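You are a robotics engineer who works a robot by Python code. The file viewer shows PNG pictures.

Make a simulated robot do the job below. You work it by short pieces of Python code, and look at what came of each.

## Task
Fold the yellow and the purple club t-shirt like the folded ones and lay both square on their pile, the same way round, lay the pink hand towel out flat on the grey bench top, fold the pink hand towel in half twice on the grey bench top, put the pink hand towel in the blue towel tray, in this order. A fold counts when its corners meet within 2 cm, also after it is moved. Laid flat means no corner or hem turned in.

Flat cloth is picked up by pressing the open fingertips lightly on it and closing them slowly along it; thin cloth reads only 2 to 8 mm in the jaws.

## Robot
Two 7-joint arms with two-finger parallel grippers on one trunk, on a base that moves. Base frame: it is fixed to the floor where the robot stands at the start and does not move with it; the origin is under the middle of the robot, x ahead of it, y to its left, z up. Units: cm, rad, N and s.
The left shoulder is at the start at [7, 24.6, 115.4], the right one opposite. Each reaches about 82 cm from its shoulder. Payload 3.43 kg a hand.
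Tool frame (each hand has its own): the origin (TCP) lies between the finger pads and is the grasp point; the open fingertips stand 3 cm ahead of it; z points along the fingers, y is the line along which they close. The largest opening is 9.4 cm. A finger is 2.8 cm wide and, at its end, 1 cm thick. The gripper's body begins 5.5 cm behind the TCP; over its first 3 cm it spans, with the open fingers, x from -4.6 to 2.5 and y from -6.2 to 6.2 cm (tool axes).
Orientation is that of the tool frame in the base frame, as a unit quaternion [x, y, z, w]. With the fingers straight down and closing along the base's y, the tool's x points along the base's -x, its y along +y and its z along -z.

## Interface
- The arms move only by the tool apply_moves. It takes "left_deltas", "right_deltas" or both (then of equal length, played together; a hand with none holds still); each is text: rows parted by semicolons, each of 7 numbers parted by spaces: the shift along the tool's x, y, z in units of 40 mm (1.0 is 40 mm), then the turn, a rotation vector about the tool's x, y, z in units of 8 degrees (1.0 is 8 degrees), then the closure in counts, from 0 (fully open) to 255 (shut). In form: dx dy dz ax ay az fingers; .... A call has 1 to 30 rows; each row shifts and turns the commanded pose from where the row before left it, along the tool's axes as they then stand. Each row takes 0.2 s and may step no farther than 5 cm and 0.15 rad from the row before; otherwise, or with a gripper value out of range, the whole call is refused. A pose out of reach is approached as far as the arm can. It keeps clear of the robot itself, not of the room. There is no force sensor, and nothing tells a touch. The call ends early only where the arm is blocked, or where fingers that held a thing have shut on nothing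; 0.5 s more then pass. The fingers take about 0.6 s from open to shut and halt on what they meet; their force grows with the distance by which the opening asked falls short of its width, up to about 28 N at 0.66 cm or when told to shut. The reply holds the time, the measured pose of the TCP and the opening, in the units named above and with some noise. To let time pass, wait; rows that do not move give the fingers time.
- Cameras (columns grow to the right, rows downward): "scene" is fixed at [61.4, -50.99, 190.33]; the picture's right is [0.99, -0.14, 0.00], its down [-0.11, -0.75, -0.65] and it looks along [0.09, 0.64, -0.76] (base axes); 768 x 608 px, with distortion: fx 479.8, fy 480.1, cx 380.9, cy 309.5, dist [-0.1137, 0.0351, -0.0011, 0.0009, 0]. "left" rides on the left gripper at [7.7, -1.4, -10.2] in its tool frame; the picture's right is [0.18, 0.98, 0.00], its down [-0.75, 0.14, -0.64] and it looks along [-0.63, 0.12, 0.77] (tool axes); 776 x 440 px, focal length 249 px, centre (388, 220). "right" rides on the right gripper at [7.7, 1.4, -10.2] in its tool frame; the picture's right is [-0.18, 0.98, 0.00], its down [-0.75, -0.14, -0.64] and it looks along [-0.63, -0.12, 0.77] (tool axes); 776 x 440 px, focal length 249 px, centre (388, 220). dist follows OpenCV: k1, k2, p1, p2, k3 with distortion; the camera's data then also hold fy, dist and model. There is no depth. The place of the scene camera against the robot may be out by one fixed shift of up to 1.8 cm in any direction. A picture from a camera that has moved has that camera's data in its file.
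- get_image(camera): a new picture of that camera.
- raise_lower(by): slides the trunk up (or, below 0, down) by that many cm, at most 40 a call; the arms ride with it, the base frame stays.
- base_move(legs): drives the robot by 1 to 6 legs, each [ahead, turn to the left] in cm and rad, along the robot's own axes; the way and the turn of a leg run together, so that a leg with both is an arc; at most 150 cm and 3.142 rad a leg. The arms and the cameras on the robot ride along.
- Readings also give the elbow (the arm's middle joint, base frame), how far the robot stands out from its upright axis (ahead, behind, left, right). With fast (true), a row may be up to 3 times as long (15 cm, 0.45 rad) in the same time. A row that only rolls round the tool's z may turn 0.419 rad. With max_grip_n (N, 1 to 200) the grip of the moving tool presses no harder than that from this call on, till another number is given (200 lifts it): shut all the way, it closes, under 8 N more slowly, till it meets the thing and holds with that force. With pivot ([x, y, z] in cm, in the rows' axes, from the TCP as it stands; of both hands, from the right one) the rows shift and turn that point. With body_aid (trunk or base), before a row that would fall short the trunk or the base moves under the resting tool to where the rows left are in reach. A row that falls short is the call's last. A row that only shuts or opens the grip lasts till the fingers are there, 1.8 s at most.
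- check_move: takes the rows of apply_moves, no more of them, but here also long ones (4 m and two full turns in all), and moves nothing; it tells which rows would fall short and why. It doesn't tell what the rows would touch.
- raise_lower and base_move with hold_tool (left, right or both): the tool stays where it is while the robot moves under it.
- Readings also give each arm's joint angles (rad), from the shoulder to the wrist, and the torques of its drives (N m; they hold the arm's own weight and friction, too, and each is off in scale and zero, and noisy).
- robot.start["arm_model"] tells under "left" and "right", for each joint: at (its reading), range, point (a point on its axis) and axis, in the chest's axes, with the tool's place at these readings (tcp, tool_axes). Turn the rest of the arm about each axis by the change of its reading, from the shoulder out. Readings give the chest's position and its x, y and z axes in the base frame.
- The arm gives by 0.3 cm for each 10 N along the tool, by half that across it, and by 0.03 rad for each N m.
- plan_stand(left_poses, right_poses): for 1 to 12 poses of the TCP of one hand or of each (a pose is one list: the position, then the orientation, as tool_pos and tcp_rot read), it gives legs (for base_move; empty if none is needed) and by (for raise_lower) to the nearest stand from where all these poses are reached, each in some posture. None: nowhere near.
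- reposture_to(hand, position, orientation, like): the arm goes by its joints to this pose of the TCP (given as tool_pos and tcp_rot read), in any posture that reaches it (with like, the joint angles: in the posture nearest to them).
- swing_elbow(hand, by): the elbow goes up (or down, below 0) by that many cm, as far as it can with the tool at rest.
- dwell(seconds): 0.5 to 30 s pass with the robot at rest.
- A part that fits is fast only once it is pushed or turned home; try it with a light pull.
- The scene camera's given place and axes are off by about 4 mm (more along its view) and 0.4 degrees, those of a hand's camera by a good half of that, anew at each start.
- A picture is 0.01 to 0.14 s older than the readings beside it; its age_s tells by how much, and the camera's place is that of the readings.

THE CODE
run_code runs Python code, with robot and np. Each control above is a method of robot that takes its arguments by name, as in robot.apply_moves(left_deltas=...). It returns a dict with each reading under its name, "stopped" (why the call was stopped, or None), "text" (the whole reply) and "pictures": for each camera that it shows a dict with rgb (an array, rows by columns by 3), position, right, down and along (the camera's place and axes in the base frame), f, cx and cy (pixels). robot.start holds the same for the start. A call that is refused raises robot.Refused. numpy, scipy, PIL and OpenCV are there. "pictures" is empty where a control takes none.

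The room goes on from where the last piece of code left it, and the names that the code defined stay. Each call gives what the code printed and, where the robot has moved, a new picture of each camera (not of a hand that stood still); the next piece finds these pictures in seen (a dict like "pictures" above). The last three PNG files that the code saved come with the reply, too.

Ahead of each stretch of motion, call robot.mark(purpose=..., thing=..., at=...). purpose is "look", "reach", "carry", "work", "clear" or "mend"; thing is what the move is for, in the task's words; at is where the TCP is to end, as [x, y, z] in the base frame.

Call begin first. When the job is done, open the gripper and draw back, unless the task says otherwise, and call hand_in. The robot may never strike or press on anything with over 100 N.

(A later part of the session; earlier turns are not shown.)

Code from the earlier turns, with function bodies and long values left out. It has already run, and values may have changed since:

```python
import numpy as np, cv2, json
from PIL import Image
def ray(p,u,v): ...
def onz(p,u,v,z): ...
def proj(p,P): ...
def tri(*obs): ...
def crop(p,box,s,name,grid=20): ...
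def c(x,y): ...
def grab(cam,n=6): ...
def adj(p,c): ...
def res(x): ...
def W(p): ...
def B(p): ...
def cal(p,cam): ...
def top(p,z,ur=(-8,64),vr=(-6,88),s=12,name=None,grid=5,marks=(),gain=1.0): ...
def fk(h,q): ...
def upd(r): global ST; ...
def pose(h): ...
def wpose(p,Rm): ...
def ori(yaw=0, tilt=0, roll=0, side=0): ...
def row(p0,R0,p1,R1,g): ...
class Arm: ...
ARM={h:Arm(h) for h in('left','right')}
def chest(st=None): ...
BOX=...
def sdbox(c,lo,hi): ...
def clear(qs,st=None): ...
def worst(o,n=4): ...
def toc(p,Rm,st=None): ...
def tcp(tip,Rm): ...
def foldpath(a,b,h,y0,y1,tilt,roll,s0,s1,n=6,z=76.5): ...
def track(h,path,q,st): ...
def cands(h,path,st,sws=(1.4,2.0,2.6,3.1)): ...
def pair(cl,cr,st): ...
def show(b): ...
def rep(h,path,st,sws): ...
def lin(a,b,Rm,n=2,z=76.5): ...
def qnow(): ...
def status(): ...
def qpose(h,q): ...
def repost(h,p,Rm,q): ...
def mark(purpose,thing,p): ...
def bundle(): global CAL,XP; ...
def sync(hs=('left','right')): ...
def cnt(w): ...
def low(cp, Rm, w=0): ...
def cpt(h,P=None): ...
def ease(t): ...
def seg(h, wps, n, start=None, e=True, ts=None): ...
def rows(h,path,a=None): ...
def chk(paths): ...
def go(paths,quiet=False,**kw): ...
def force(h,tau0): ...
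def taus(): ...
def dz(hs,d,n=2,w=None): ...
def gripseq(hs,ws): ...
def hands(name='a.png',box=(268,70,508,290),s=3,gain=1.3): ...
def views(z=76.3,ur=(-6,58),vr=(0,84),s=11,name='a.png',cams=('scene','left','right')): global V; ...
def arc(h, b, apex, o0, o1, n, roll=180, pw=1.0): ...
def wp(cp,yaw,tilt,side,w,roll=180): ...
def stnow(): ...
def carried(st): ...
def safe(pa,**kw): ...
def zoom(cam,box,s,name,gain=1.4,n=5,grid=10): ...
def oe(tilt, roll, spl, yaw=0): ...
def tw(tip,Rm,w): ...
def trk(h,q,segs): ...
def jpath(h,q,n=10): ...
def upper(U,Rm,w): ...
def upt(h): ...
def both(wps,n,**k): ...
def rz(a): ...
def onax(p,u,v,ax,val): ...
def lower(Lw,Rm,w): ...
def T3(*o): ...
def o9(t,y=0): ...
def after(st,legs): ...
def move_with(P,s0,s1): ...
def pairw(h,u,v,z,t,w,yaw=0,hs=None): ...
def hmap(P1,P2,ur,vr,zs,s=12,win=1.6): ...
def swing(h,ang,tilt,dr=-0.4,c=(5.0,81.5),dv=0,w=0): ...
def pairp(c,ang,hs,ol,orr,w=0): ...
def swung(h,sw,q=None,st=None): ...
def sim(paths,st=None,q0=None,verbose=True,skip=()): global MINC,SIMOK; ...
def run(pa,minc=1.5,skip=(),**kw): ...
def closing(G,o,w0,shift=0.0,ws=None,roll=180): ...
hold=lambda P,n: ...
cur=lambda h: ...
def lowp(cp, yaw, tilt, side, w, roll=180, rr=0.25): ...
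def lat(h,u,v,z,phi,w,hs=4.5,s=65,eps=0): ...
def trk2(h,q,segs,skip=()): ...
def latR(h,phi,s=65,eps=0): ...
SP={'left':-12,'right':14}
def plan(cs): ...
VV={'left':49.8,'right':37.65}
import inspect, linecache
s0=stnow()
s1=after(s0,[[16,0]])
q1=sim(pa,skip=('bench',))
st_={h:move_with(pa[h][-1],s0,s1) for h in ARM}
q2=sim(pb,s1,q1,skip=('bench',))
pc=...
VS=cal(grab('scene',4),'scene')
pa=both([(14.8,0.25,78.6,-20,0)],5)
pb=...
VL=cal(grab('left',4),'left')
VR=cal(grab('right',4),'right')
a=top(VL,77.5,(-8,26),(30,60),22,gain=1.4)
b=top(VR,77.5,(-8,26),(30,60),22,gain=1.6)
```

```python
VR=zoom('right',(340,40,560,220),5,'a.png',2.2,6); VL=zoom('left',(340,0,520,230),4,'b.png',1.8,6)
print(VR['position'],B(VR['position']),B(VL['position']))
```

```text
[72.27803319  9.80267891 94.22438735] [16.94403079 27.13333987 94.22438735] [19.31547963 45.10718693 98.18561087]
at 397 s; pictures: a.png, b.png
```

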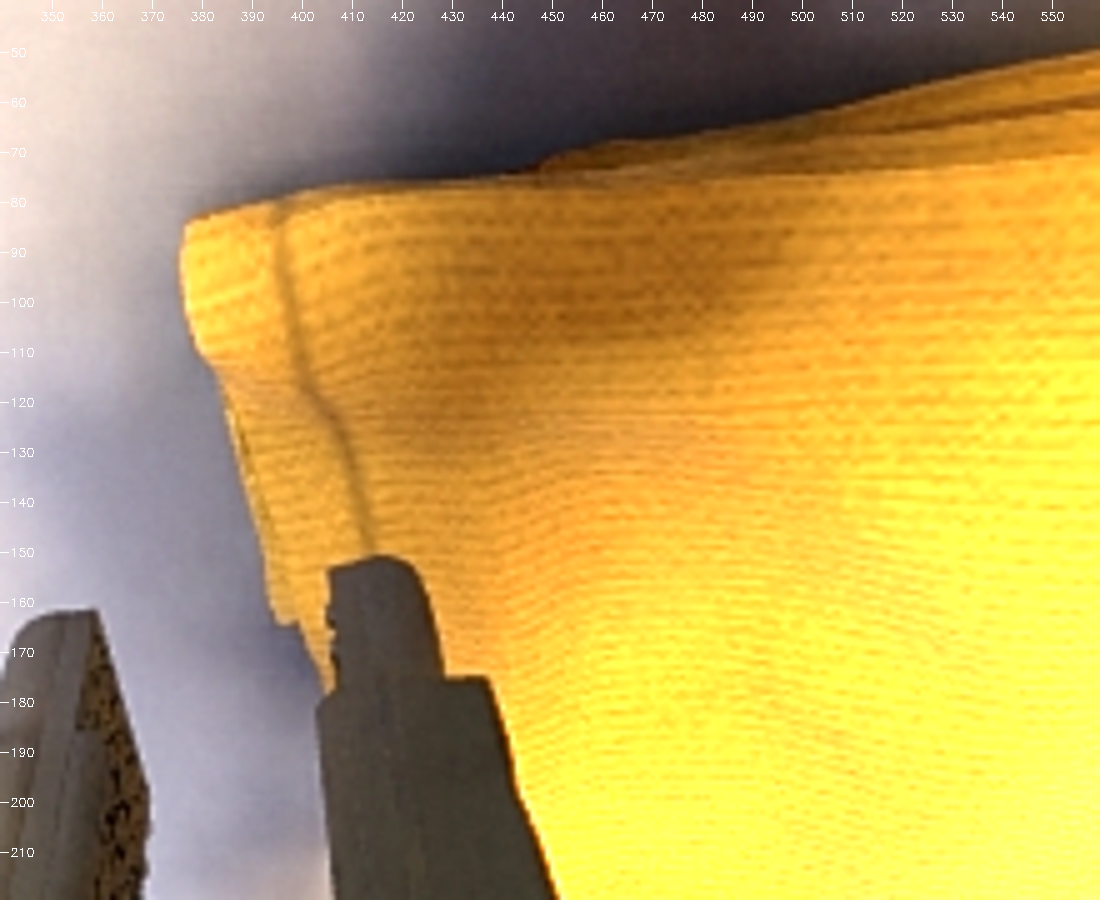

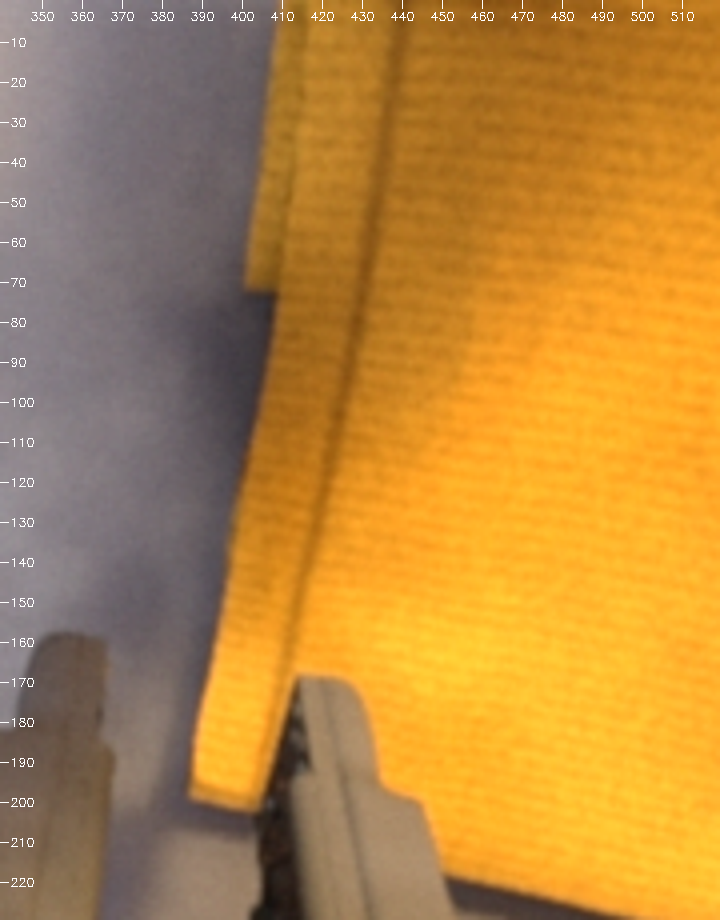

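```python
print('step',T3((VL,400.5,72),(VR,395,164)))
print('Rcorner',[B(onz(VR,377,84,z)).round(1) for z in(76.5,77,77.5)],'shoulder?',B(onz(VR,448,73,76.3)).round(1))
print('Lcorner',[B(onz(VL,387,199,z)).round(1) for z in(76.5,77,77.5)])
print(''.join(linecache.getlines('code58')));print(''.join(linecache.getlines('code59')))
print(BOX)
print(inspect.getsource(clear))
```

```text
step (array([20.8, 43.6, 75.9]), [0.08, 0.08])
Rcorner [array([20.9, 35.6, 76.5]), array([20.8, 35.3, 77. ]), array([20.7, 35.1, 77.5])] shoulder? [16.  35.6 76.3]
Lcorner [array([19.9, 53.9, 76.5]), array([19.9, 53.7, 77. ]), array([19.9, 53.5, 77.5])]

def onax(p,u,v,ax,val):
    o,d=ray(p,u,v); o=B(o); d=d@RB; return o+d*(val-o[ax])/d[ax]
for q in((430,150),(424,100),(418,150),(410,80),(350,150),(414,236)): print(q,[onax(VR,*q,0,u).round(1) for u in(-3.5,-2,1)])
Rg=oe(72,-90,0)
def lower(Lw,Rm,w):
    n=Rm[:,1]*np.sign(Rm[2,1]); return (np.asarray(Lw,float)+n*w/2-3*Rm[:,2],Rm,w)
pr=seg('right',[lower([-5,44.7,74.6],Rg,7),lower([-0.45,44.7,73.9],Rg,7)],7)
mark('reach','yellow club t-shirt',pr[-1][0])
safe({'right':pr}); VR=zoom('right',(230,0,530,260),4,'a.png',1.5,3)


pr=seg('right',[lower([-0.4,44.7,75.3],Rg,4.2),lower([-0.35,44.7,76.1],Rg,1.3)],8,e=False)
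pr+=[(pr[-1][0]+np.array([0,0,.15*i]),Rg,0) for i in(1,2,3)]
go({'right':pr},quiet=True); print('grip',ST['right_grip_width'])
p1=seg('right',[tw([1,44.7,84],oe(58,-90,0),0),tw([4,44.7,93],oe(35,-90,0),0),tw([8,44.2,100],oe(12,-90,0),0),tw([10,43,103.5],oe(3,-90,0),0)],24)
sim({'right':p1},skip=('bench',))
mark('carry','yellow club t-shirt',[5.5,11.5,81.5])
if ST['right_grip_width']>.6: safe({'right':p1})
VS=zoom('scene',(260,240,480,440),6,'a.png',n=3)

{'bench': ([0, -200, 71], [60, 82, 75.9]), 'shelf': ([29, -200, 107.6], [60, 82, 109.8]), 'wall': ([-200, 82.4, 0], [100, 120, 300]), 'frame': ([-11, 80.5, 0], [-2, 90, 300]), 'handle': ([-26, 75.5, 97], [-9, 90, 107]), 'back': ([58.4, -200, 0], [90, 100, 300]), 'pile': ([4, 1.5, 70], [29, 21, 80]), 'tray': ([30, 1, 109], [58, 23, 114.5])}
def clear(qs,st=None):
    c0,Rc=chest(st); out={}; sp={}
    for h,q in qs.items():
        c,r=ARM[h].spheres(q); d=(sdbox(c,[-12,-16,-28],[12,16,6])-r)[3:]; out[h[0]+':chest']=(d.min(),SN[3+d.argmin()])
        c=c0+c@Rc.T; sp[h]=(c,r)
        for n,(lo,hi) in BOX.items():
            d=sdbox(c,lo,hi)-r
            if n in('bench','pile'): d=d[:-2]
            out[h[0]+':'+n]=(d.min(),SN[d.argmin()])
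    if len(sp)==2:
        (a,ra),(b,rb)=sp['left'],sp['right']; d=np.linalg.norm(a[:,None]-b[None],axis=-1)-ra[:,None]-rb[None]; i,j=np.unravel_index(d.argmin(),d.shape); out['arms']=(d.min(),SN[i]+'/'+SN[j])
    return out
at 397 s; pictures: none, as the robot has not moved
```

```python
SP2={'left':-3,'right':3}; V2={'left':52.9,'right':36.0}; UN={'left':18.1,'right':18.9}; ZN={'left':76.25,'right':76.35}
def nearp(h,uN,v,zN,t,w,spl=None):
    Rm=oe(t,-90,SP2[h] if spl is None else spl); n=Rm[:,1]*np.sign(Rm[0,1]); return tw(np.array([uN,v,zN])+n*w/2,Rm,w)
tl=lambda h,w:-np.degrees(np.arcsin((ZN[h]-75.87)/(w+.8)))
pa={h:seg(h,[nearp(h,UN[h],V2[h],79.5,-5,3.6),nearp(h,UN[h],V2[h],ZN[h],tl(h,3.6),3.6)],8) for h in ARM}
pb={h:[nearp(h,UN[h],V2[h],ZN[h],tl(h,w),w) for w in(3,2.4,1.8,1.3,.9)] for h in ARM}
for h in ARM: pb[h]+=[(*pb[h][-1][:2],0)]*2
q1=sim({h:pa[h]+pb[h] for h in ARM},skip=('bench',))
def both2(wps,n,st=None,**k): return {h:seg(h,[tw([u+(UN[h]-18.5)*f,V2[h]+dv,z],oe(t,-90,SP2[h]),w) for u,dv,z,t,w,f in wps],n,start=st and st[h][-1],**k) for h in ARM}
pc=both2([(16.5,0,84,-14,0,1),(11.5,0,91.5,-8,0,1),(5,0,96,0,0,.5),(-1.5,0,97.5,2,0,0)],14,pb)
q2=sim(pc,None,q1,skip=('bench',))
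pd=both2([(-2,0,94.5,2,0,0),(2,0,91,0,0,0),(8,0,85.5,-8,0,0),(13,0,80.3,-16,0,0),(15.2,0,77.9,-20,0,0)],16,pc)
q3=sim(pd,None,q2,skip=('bench',))
```

```text
sim 15 err {'left': 0, 'right': 3.83} lim {'left': (0.23, 2), 'right': (0.0, 2)} step {'left': [1.5, 0.061], 'right': [1.4, 0.068]} dq {'left': 0.11, 'right': 0.4} 
    [('arms', 0.6, 'cam/box@7'), ('r:shelf', 3.5, 'wrist@4'), ('l:shelf', 4.1, 'wrist@4'), ('r:pile', 8.5, 'cam@12'), ('r:tray', 9.8, 'wrist@3')] 
    {'left': [1.6, -0.15, -0.04, 0.6, 0.53, -1.45, 2.0], 'right': [1.04, -0.24, 2.49, 0.43, -0.13, 2.09, 1.4]}
sim 14 err {'left': 0, 'right': 2.94} lim {'left': (0.02, 1), 'right': (0.0, 3)} step {'left': [2.9, 0.046], 'right': [3.0, 0.046]} dq {'left': 0.16, 'right': 0.48} 
    [('r:shelf', 1.6, 'wrist@3'), ('arms', 2.4, 'cam/box@2'), ('l:shelf', 2.4, 'wrist@3'), ('r:tray', 9.1, 'wrist@3'), ('r:pile', 9.6, 'cam@0')] 
    {'left': [2.95, -0.15, 0.13, 2.22, 0.48, -0.8, 1.64], 'right': [1.08, 0.24, 2.12, 1.96, -0.11, 2.86, 1.84]}
sim 16 err {'left': 0, 'right': 0} lim {'left': (0.04, 1), 'right': (0.02, 6)} step {'left': [2.4, 0.039], 'right': [2.4, 0.039]} dq {'left': 0.14, 'right': 0.21} 
    [('arms', 2.5, 'cam/box@0'), ('l:shelf', 5.5, 'wrist@14'), ('r:shelf', 5.5, 'wrist@14'), ('r:pile', 10.0, 'cam@15'), ('r:tray', 11.9, 'wrist@14')] 
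    {'left': [1.68, -0.15, -0.03, 0.74, 0.57, -1.54, 2.03], 'right': [1.12, -0.25, 2.44, 0.35, 0.03, 2.11, 1.41]}
at 397 s; pictures: none, as the robot has not moved
```

```python
def plan(sl,sr):
    global SP2,pa,pb,pc,pd
    SP2={'left':sl,'right':sr}
    pa={h:seg(h,[nearp(h,UN[h],V2[h],79.5,-4,3.6),nearp(h,UN[h],V2[h],ZN[h],tl(h,3.6),3.6)],8) for h in ARM}
    pb={h:[nearp(h,UN[h],V2[h],ZN[h],tl(h,w),w) for w in(3,2.4,1.8,1.3,.9)] for h in ARM}
    for h in ARM: pb[h]+=[(*pb[h][-1][:2],0)]*2
    q1=sim({h:pa[h]+pb[h] for h in ARM},skip=('bench',))
    pc=both2([(16.5,0,84,-7,0,1),(11.5,0,91.5,-2,0,1),(5,0,96,0,0,.5),(-1,0,97.3,0,0,0)],14,pb)
    q2=sim(pc,None,q1,skip=('bench',))
    pd=both2([(-1.2,0,94.3,0,0,0),(2,0,90.7,0,0,0),(8,0,85.5,-8,0,0),(13,0,80.3,-16,0,0),(15.2,0,77.9,-20,0,0)],16,pc)
    q3=sim(pd,None,q2,skip=('bench',))
tl=lambda h,w:-min(13,np.degrees(np.arcsin((ZN[h]-(75.87 if h=='left' else 76.0))/(w+.8))))
ZN={'left':76.3,'right':76.4}
plan(-5,12); plan(-4,15)
```

```text
sim 15 err {'left': 0.01, 'right': 0.04} lim {'left': (0.26, 2), 'right': (0.13, 4)} step {'left': [1.3, 0.057], 'right': [1.3, 0.05]} dq {'left': 0.1, 'right': 0.27} 
    [('arms', 3.2, 'cam/box@0'), ('r:shelf', 4.1, 'wrist@4'), ('l:shelf', 4.4, 'wrist@4'), ('r:pile', 6.7, 'cam@7'), ('r:tray', 8.5, 'wrist@4')] 
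    {'left': [1.6, -0.13, -0.02, 0.6, 0.54, -1.45, 1.98], 'right': [1.21, -0.23, 2.19, 0.17, 0.58, 1.74, 1.47]}
sim 14 err {'left': 0, 'right': 18.48} lim {'left': (0.07, 1), 'right': (0.0, 2)} step {'left': [2.9, 0.029], 'right': [3.0, 0.029]} dq {'left': 0.14, 'right': 0.37} 
    [('r:shelf', -1.1, 'wrist@5'), ('arms', 3.4, 'cam/body+@6'), ('l:shelf', 4.1, 'wrist@2'), ('r:tray', 7.3, 'wrist@4'), ('r:pile', 7.6, 'cam@0')] 
    {'left': [2.9, -0.12, 0.11, 2.17, 0.49, -0.85, 1.64], 'right': [1.62, -0.4, 2.57, 0.03, -0.05, 2.43, 1.16]}
sim 16 err {'left': 0, 'right': 18.63} lim {'left': (0.09, 1), 'right': (0.0, 2)} step {'left': [2.3, 0.038], 'right': [2.3, 0.038]} dq {'left': 0.13, 'right': 0.08} 
    [('arms', -0.1, 'cam/box@13'), ('r:shelf', -0.1, 'wrist@4'), ('l:shelf', 5.5, 'wrist@14'), ('r:tray', 10.3, 'wrist@2'), ('r:pile', 11.6, 'cam@15')] 
    {'left': [1.69, -0.13, -0.01, 0.74, 0.58, -1.54, 2.02], 'right': [1.26, -0.4, 2.57, 0.03, 0.12, 1.87, 1.48]}
sim 15 err {'left': 0.01, 'right': 0.01} lim {'left': (0.24, 2), 'right': (0.29, 2)} step {'left': [1.3, 0.059], 'right': [1.3, 0.049]} dq {'left': 0.1, 'right': 0.12} 
    [('arms', 3.3, 'cam/box@0'), ('r:shelf', 4.2, 'wrist@4'), ('l:shelf', 4.4, 'wrist@4'), ('r:pile', 5.9, 'cam@7'), ('r:tray', 8.1, 'wrist@4')] 
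    {'left': [1.6, -0.14, -0.03, 0.6, 0.53, -1.45, 1.99], 'right': [1.13, -0.11, 2.2, 0.41, 0.58, 1.77, 1.53]}
sim 14 err {'left': 0, 'right': 0.01} lim {'left': (0.06, 1), 'right': (0.35, 2)} step {'left': [2.9, 0.029], 'right': [3.0, 0.029]} dq {'left': 0.14, 'right': 0.16} 
    [('r:shelf', 3.9, 'wrist@2'), ('l:shelf', 4.1, 'wrist@2'), ('arms', 5.7, 'cam/box@0'), ('r:pile', 6.8, 'cam@0'), ('r:tray', 7.6, 'wrist@3')] 
    {'left': [2.9, -0.14, 0.11, 2.17, 0.49, -0.85, 1.65], 'right': [1.04, 0.39, 2.16, 2.05, 0.43, 2.31, 2.24]}
sim 16 err {'left': 0, 'right': 0} lim {'left': (0.09, 1), 'right': (0.42, 2)} step {'left': [2.3, 0.038], 'right': [2.3, 0.038]} dq {'left': 0.13, 'right': 0.13} 
    [('l:shelf', 5.5, 'wrist@14'), ('arms', 5.7, 'cam/box@0'), ('r:shelf', 6.2, 'wrist@14'), ('r:pile', 7.1, 'cam@15'), ('r:tray', 9.8, 'wrist@14')] 
    {'left': [1.69, -0.14, -0.02, 0.74, 0.58, -1.54, 2.02], 'right': [1.06, 0.02, 2.14, 0.71, 0.61, 1.96, 1.62]}
at 397 s; pictures: none, as the robot has not moved
```

```python
ZN={'left':76.3,'right':76.5}; V2={'left':52.9,'right':36.4}
tl=lambda h,w:-min(13,np.degrees(np.arcsin((ZN[h]-(75.9 if h=='left' else 76.12))/(w+.8))))
plan(-4,15)
mark('mend','yellow club t-shirt',pb['right'][-1][0])
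run({h:pa[h]+pb[h] for h in ARM},skip=('bench',))
hands('a.png',(300,90,480,250),4,1.8)
```

```text
sim 15 err {'left': 0, 'right': 0} lim {'left': (0.24, 2), 'right': (0.27, 2)} step {'left': [1.4, 0.058], 'right': [1.3, 0.049]} dq {'left': 0.1, 'right': 0.16} 
    [('arms', 3.2, 'cam/box@0'), ('r:shelf', 4.2, 'wrist@4'), ('l:shelf', 4.4, 'wrist@4'), ('r:pile', 6.2, 'cam@7'), ('r:tray', 8.3, 'wrist@4')] 
    {'left': [1.6, -0.14, -0.03, 0.6, 0.53, -1.45, 1.99], 'right': [1.14, -0.13, 2.2, 0.38, 0.59, 1.76, 1.53]}
sim 14 err {'left': 0, 'right': 0.01} lim {'left': (0.06, 1), 'right': (0.34, 2)} step {'left': [2.9, 0.029], 'right': [3.0, 0.029]} dq {'left': 0.14, 'right': 0.17} 
    [('r:shelf', 3.9, 'wrist@2'), ('l:shelf', 4.1, 'wrist@2'), ('arms', 5.3, 'cam/box@0'), ('r:pile', 7.1, 'cam@0'), ('r:tray', 7.9, 'wrist@3')] 
    {'left': [2.9, -0.14, 0.11, 2.17, 0.49, -0.85, 1.65], 'right': [1.04, 0.38, 2.15, 2.04, 0.42, 2.31, 2.24]}
sim 16 err {'left': 0, 'right': 0} lim {'left': (0.09, 1), 'right': (0.4, 2)} step {'left': [2.3, 0.038], 'right': [2.3, 0.038]} dq {'left': 0.13, 'right': 0.13} 
    [('arms', 5.3, 'cam/box@0'), ('l:shelf', 5.5, 'wrist@14'), ('r:shelf', 6.2, 'wrist@14'), ('r:pile', 7.3, 'cam@15'), ('r:tray', 9.9, 'wrist@14')] 
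    {'left': [1.69, -0.14, -0.02, 0.74, 0.58, -1.54, 2.02], 'right': [1.06, 0.0, 2.14, 0.69, 0.61, 1.96, 1.62]}
sim 15 err {'left': 0, 'right': 0} lim {'left': (0.24, 2), 'right': (0.27, 2)} step {'left': [1.4, 0.058], 'right': [1.3, 0.049]} dq {'left': 0.1, 'right': 0.16} 
    [('arms', 3.2, 'cam/box@0'), ('r:shelf', 4.2, 'wrist@4'), ('l:shelf', 4.4, 'wrist@4'), ('r:pile', 6.2, 'cam@7'), ('r:tray', 8.3, 'wrist@4')] 
    {'left': [1.6, -0.14, -0.03, 0.6, 0.53, -1.45, 1.99], 'right': [1.14, -0.13, 2.2, 0.38, 0.59, 1.76, 1.53]}
err {'left': ([0.05, -0.09, 0.22], 0.005), 'right': ([-0.07, -0.01, 0.23], 0.009)}
t 404.9 stopped None chest [-40.2  31.6 115.3] 4.9
  left tip [18.6  52.82 76.41] z [-0.22 -0.07 -0.97] grip 0.71 q [ 1.6  -0.14 -0.03  0.6   0.53 -1.45  2.  ] sw -3.07 elb [ -6.  55. 113.]
  right tip [19.26 36.4  76.63] z [-0.22  0.26 -0.94] grip 0.25 q [ 1.14 -0.13  2.19  0.38  0.61  1.77  1.53] sw 0.92 elb [ -5.  16. 105.]
   [('arms', 5.2, 'cam/box'), ('l:shelf', 5.7, 'wrist'), ('r:shelf', 5.9, 'wrist'), ('r:pile', 6.4, 'cam'), ('l:bench', 7.2, 'body-')]
at 405 s; pictures: scene, right, left, a.png
```

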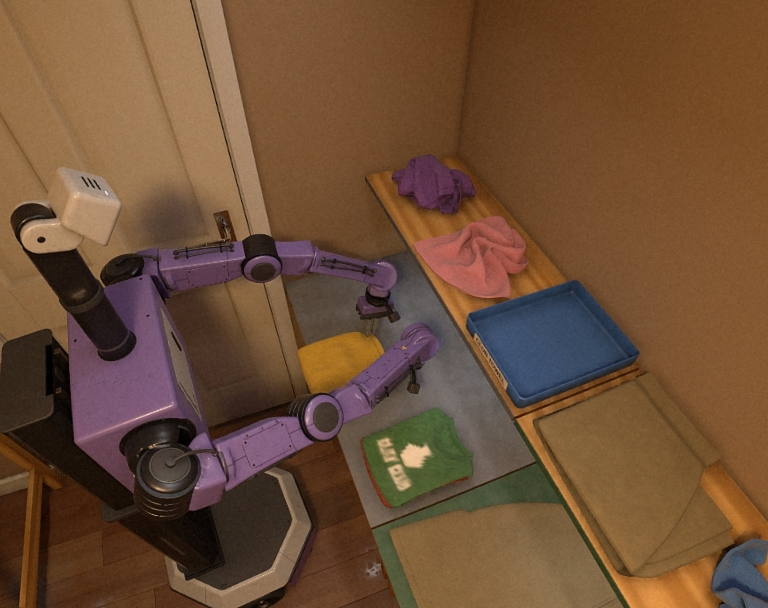

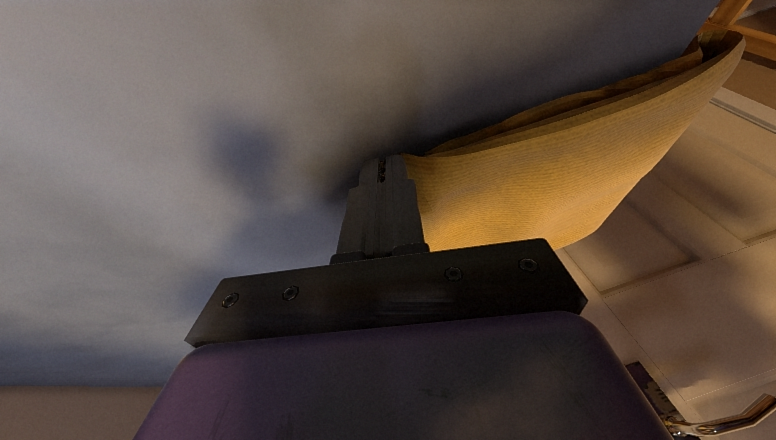

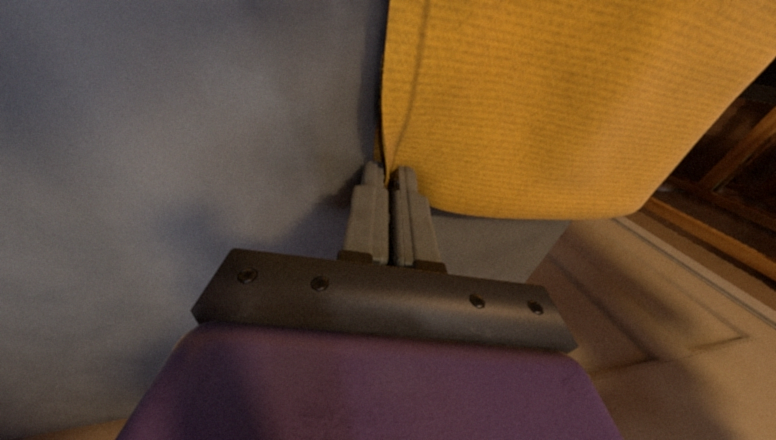

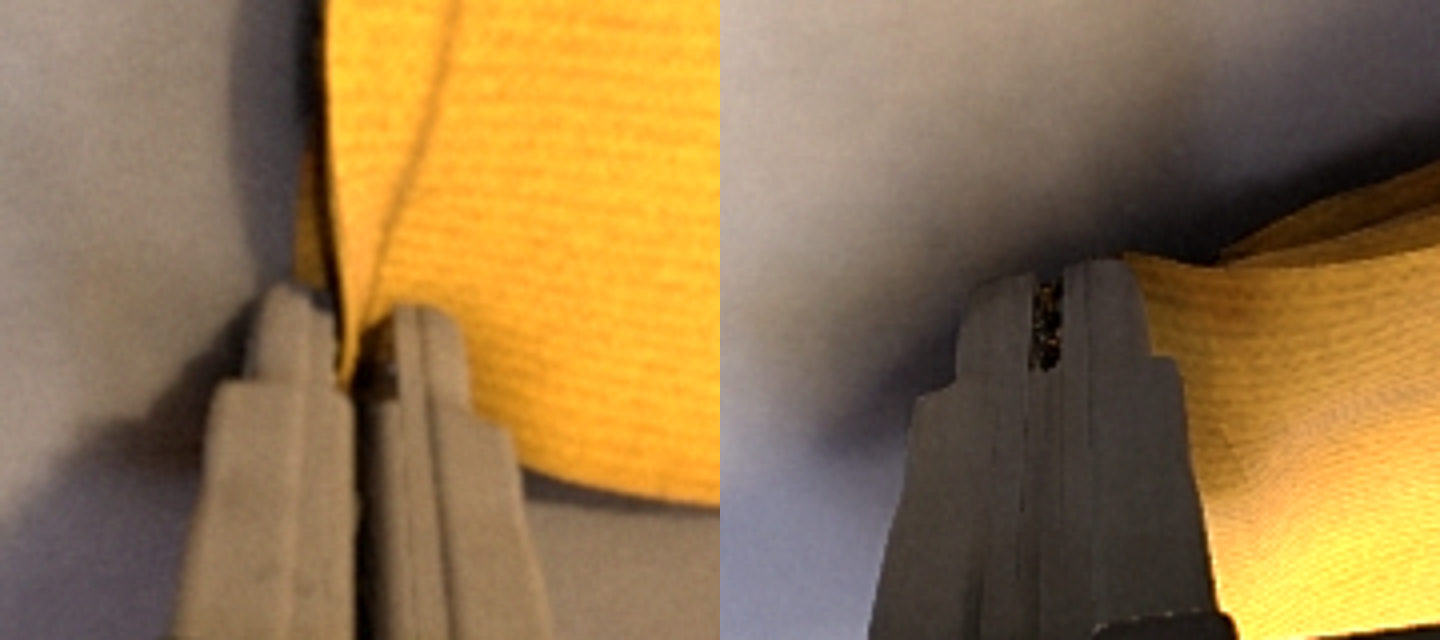

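```python
run({h:pc[h][:5] for h in ARM},skip=('bench',))
hands('a.png',(280,20,500,240),3,1.8)
```

```text
sim 5 err {'left': 0, 'right': 0.01} lim {'left': (0.24, 2), 'right': (0.33, 2)} step {'left': [2.5, 0.029], 'right': [2.5, 0.029]} dq {'left': 0.14, 'right': 0.17} 
    [('r:shelf', 3.9, 'wrist@2'), ('l:shelf', 4.1, 'wrist@2'), ('arms', 5.3, 'cam/box@0'), ('r:pile', 7.1, 'cam@0'), ('r:tray', 7.9, 'wrist@3')] 
    {'left': [2.08, -0.16, -0.0, 1.24, 0.5, -1.12, 1.81], 'right': [1.05, 0.18, 2.14, 1.15, 0.52, 1.96, 1.82]}
err {'left': ([-0.01, -0.02, -0.06], 0.004), 'right': ([-0.05, -0.01, 0.07], 0.004)}
t 406.5 stopped None chest [-40.   31.7 115.3] 4.9
  left tip [15.74 52.89 84.71] z [-0.11 -0.07 -0.99] grip 0.22 q [ 2.09 -0.17  0.    1.25  0.49 -1.11  1.81] sw -3.02 elb [ -9.  54. 127.]
  right tip [16.36 36.38 85.12] z [-0.11  0.26 -0.96] grip 0.25 q [1.06 0.19 2.13 1.16 0.53 1.96 1.83] sw 1.02 elb [ -5.   7. 103.]
   [('r:shelf', 4.9, 'wrist'), ('arms', 5.2, 'cam/box'), ('l:shelf', 5.4, 'wrist'), ('r:tray', 8.4, 'wrist'), ('r:pile', 14.4, 'cam')]
at 407 s; pictures: scene, right, left, a.png
```

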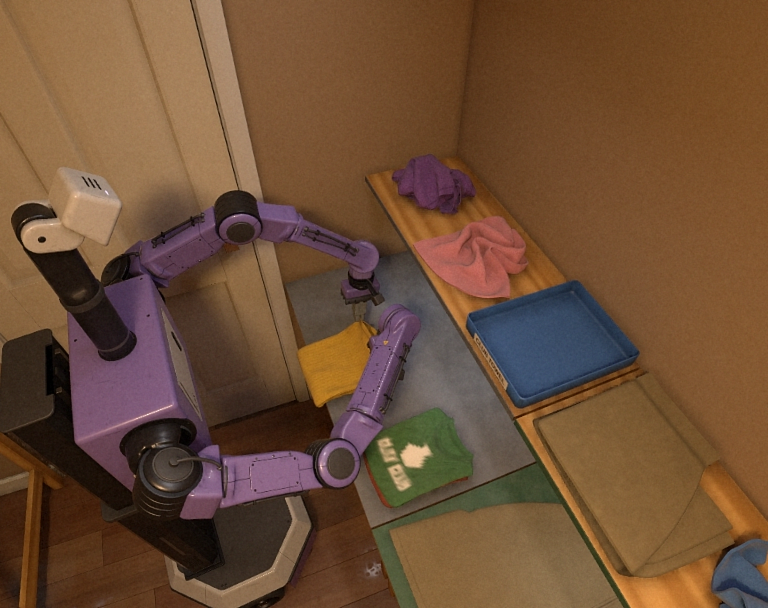

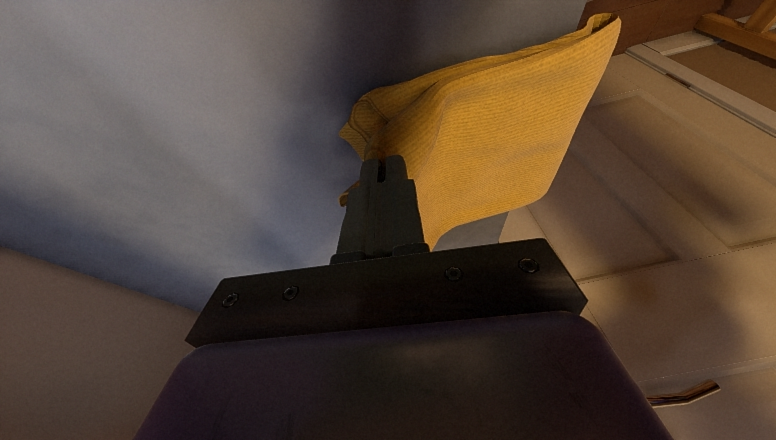

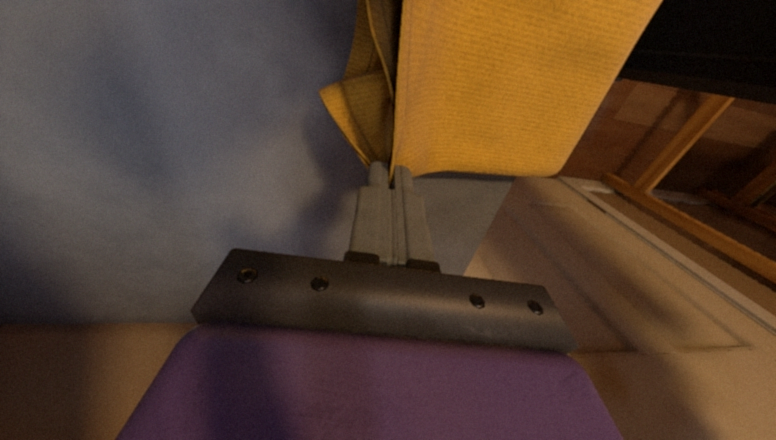

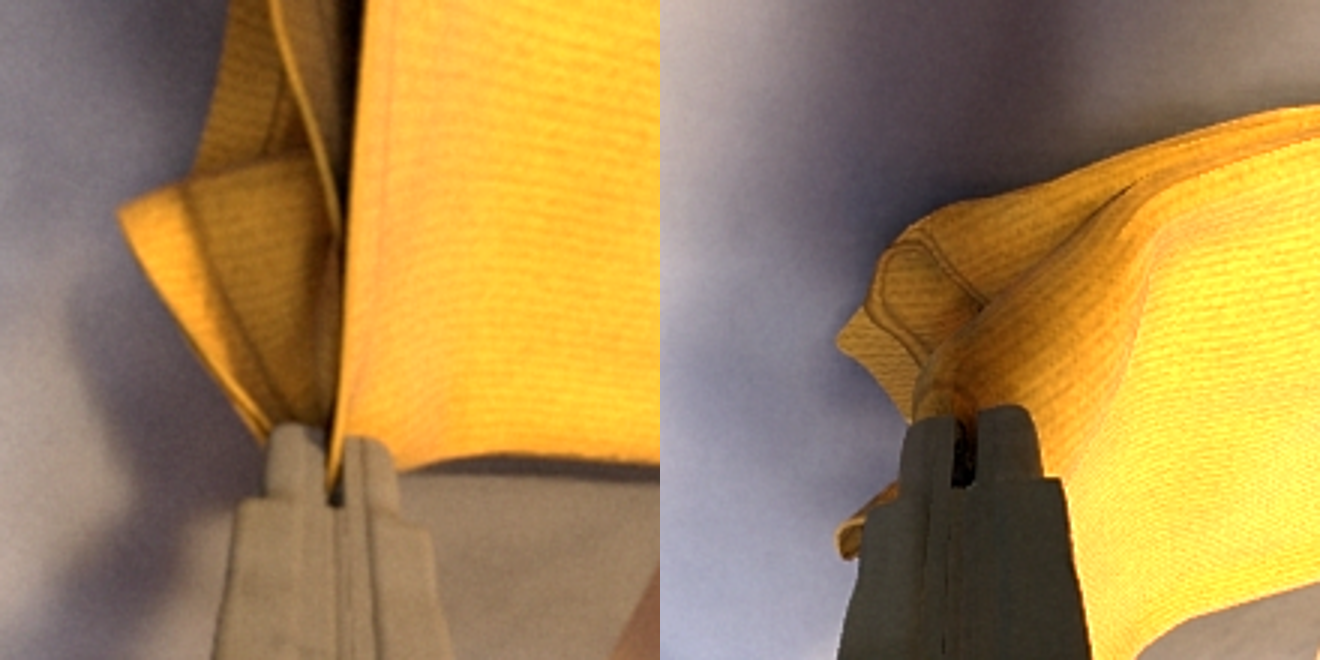

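```python
run({h:pc[h][5:]+pd[h][:5] for h in ARM},skip=('bench',))
VS=cal(grab('scene',4),'scene'); top(VS,77,(-12,32),(20,70),18,'a.png',gain=1.3)
```

```text
sim 14 err {'left': 0, 'right': 0} lim {'left': (0.06, 1), 'right': (0.42, 3)} step {'left': [2.9, 0.027], 'right': [3.0, 0.028]} dq {'left': 0.13, 'right': 0.13} 
    [('arms', 5.3, 'cam/box@0'), ('r:shelf', 6.7, 'wrist@0'), ('l:shelf', 7.1, 'wrist@0'), ('r:tray', 9.8, 'wrist@0'), ('l:chest', 14.9, 'elbow@3')] 
    {'left': [2.63, -0.15, 0.09, 2.04, 0.46, -0.69, 1.58], 'right': [0.93, 0.4, 2.11, 1.92, 0.41, 2.12, 2.2]}
err {'left': ([-0.02, 0.02, -0.02], 0.006), 'right': ([0.0, -0.06, -0.03], 0.005)}
t 410.3 stopped None chest [-40.1  31.6 115.3] 4.9
  left tip [ 2.32 52.91 90.33] z [-0.01 -0.07 -1.  ] grip 0.22 q [ 2.62 -0.15  0.09  2.04  0.46 -0.7   1.58] sw -3.01 elb [-18.  54. 139.]
  right tip [ 2.36 36.33 90.32] z [-0.    0.25 -0.97] grip 0.24 q [0.95 0.41 2.09 1.92 0.43 2.1  2.22] sw 1.11 elb [ -7.   1. 100.]
   [('arms', 5.4, 'cam/box'), ('l:chest', 15.0, 'elbow'), ('l:handle', 16.0, 'sh'), ('r:pile', 17.0, 'elbow'), ('l:wall', 19.1, 'sh')]
at 411 s; pictures: scene, right, left, a.png
```

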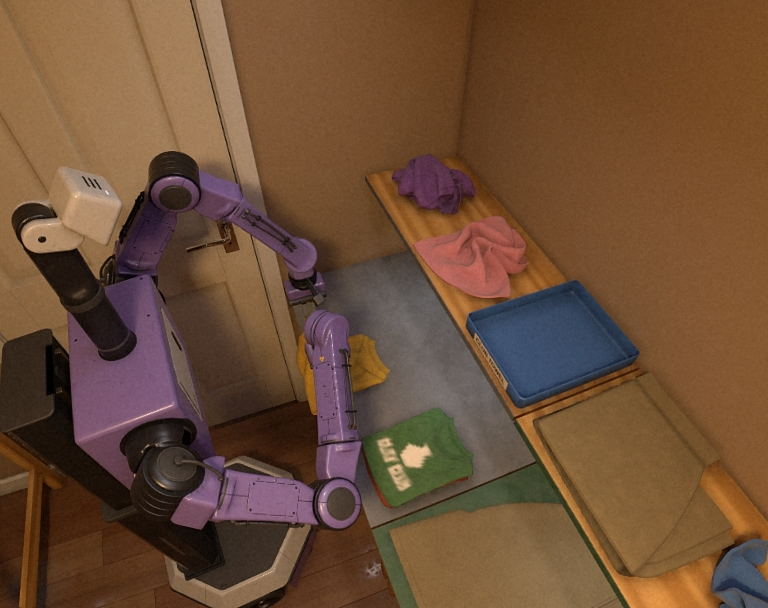

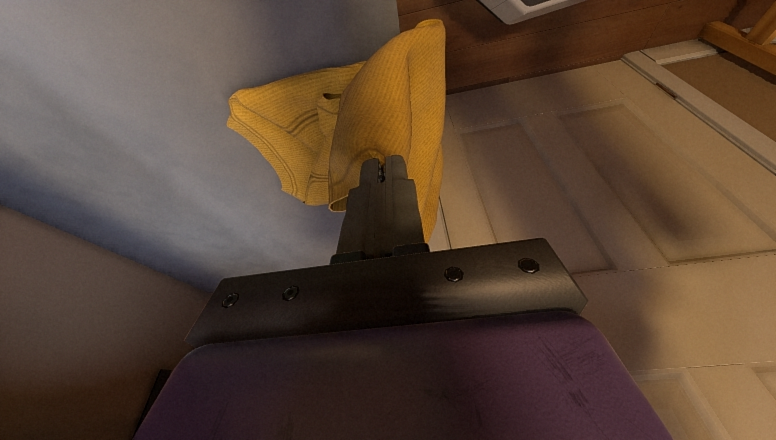

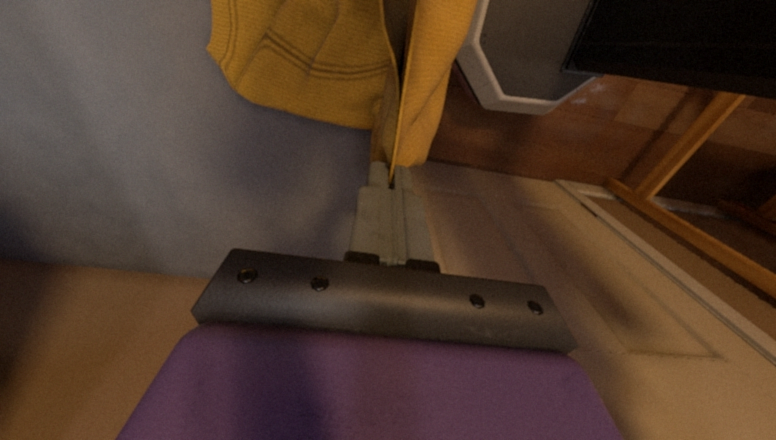

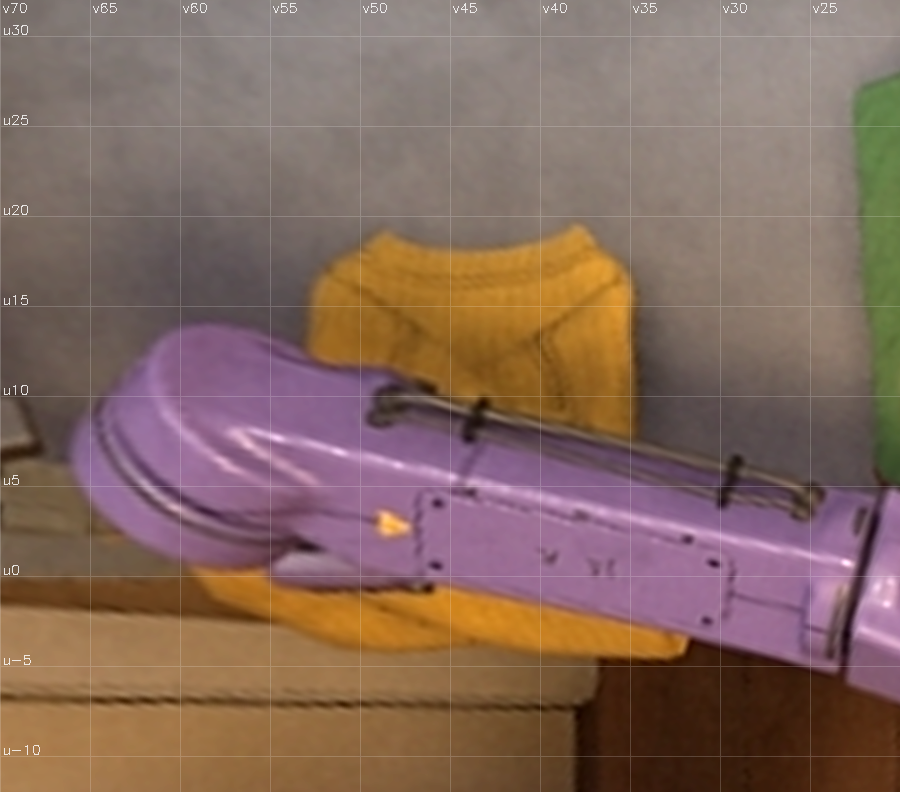

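```python
mark('work','yellow club t-shirt',pd['right'][-1][0])
pe=both2([(8,0,85.5,-8,0,0),(12.8,0,80.6,-16,0,0),(14.9,0,78.3,-20,0,0)],12)
run(pe,skip=('bench',))
VL=cal(grab('left',4),'left'); VR=cal(grab('right',4),'right')
a=top(VL,77.5,(-8,26),(30,60),22,gain=1.4); b=top(VR,77.5,(-8,26),(30,60),22,gain=1.6)
Image.fromarray(np.hstack([a,b])).save('a.png')
```

```text
sim 12 err {'left': 0, 'right': 0.01} lim {'left': (0.22, 2), 'right': (0.43, 2)} step {'left': [2.0, 0.038], 'right': [2.0, 0.038]} dq {'left': 0.14, 'right': 0.14} 
    [('arms', 5.3, 'cam/box@11'), ('l:shelf', 5.4, 'wrist@11'), ('r:shelf', 6.1, 'wrist@10'), ('r:pile', 7.7, 'cam@11'), ('r:tray', 9.8, 'wrist@10')] 
    {'left': [1.71, -0.14, -0.02, 0.78, 0.57, -1.52, 2.01], 'right': [1.07, 0.03, 2.09, 0.73, 0.67, 1.95, 1.65]}
err {'left': ([-0.01, -0.08, 0.05], 0.007), 'right': ([-0.05, -0.05, -0.01], 0.004)}
t 414.3 stopped None chest [-40.1  31.6 115.2] 4.9
  left tip [14.9  52.81 78.34] z [-0.34 -0.07 -0.94] grip 0.22 q [ 1.73 -0.14 -0.02  0.8   0.57 -1.51  2.  ] sw -3.07 elb [ -6.  55. 117.]
  right tip [14.86 36.35 78.28] z [-0.33  0.26 -0.91] grip 0.24 q [1.06 0.04 2.1  0.75 0.65 1.95 1.66] sw 1.01 elb [ -5.  11. 102.]
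   [('arms', 5.3, 'cam/box'), ('l:shelf', 5.4, 'wrist'), ('r:shelf', 6.2, 'wrist'), ('r:pile', 7.7, 'cam'), ('r:bench', 8.3, 'body-')]
at 416 s; pictures: scene, right, left, a.png
```

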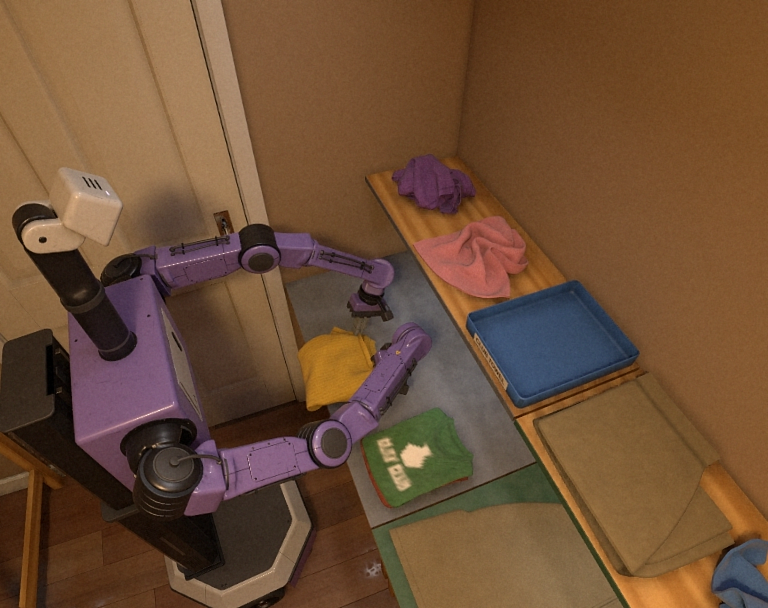

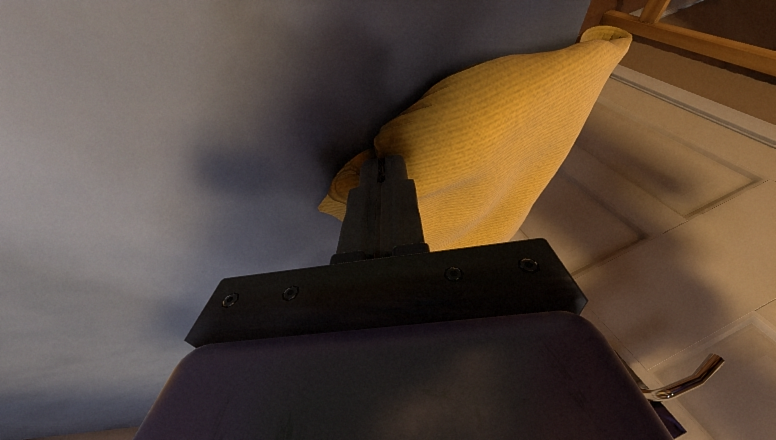

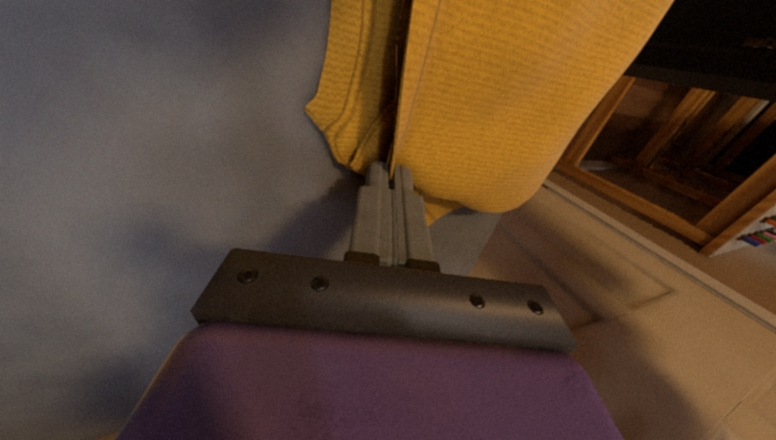

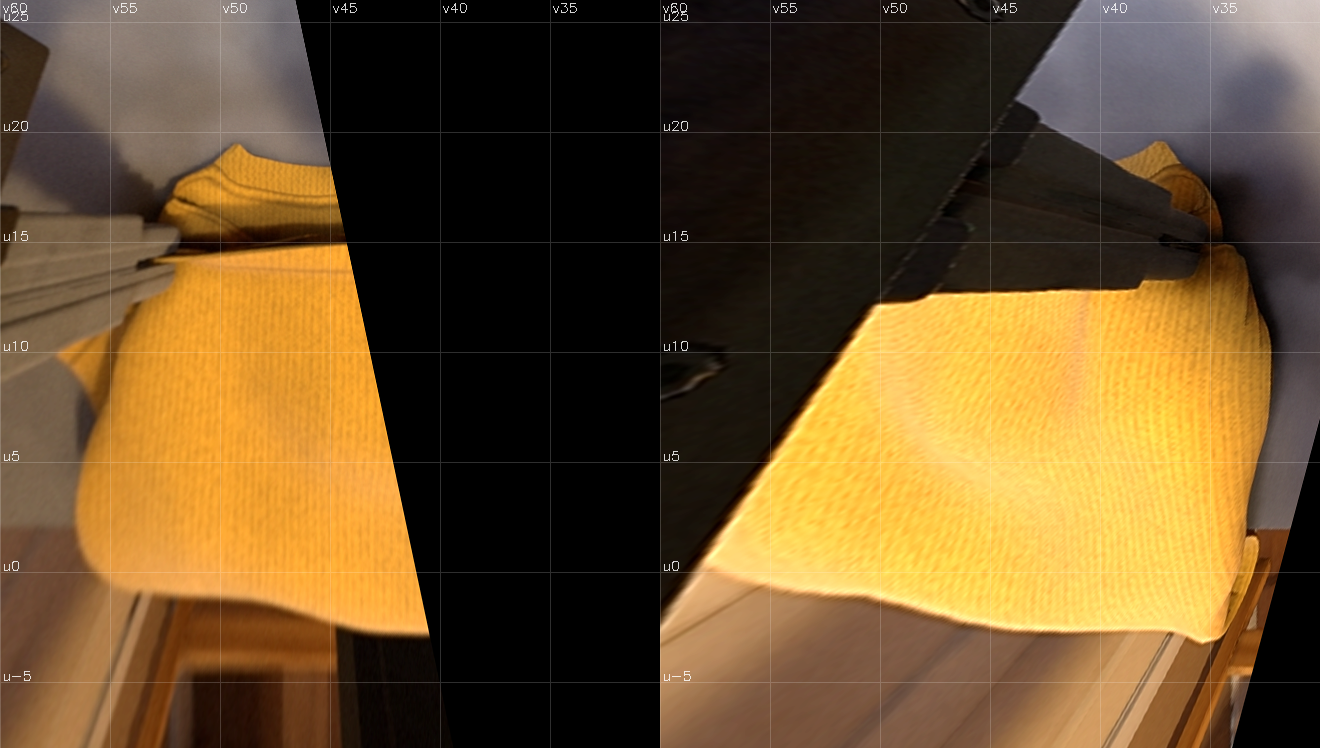

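```python
VS=zoom('scene',(285,305,405,420),9,'a.png',1.4,8); VL=zoom('left',(290,60,600,260),4,'b.png',1.5,4); VR=zoom('right',(300,10,660,260),3.5,'c.png',1.7,4)
```

```text
at 422 s; pictures: a.png, b.png, c.png
```

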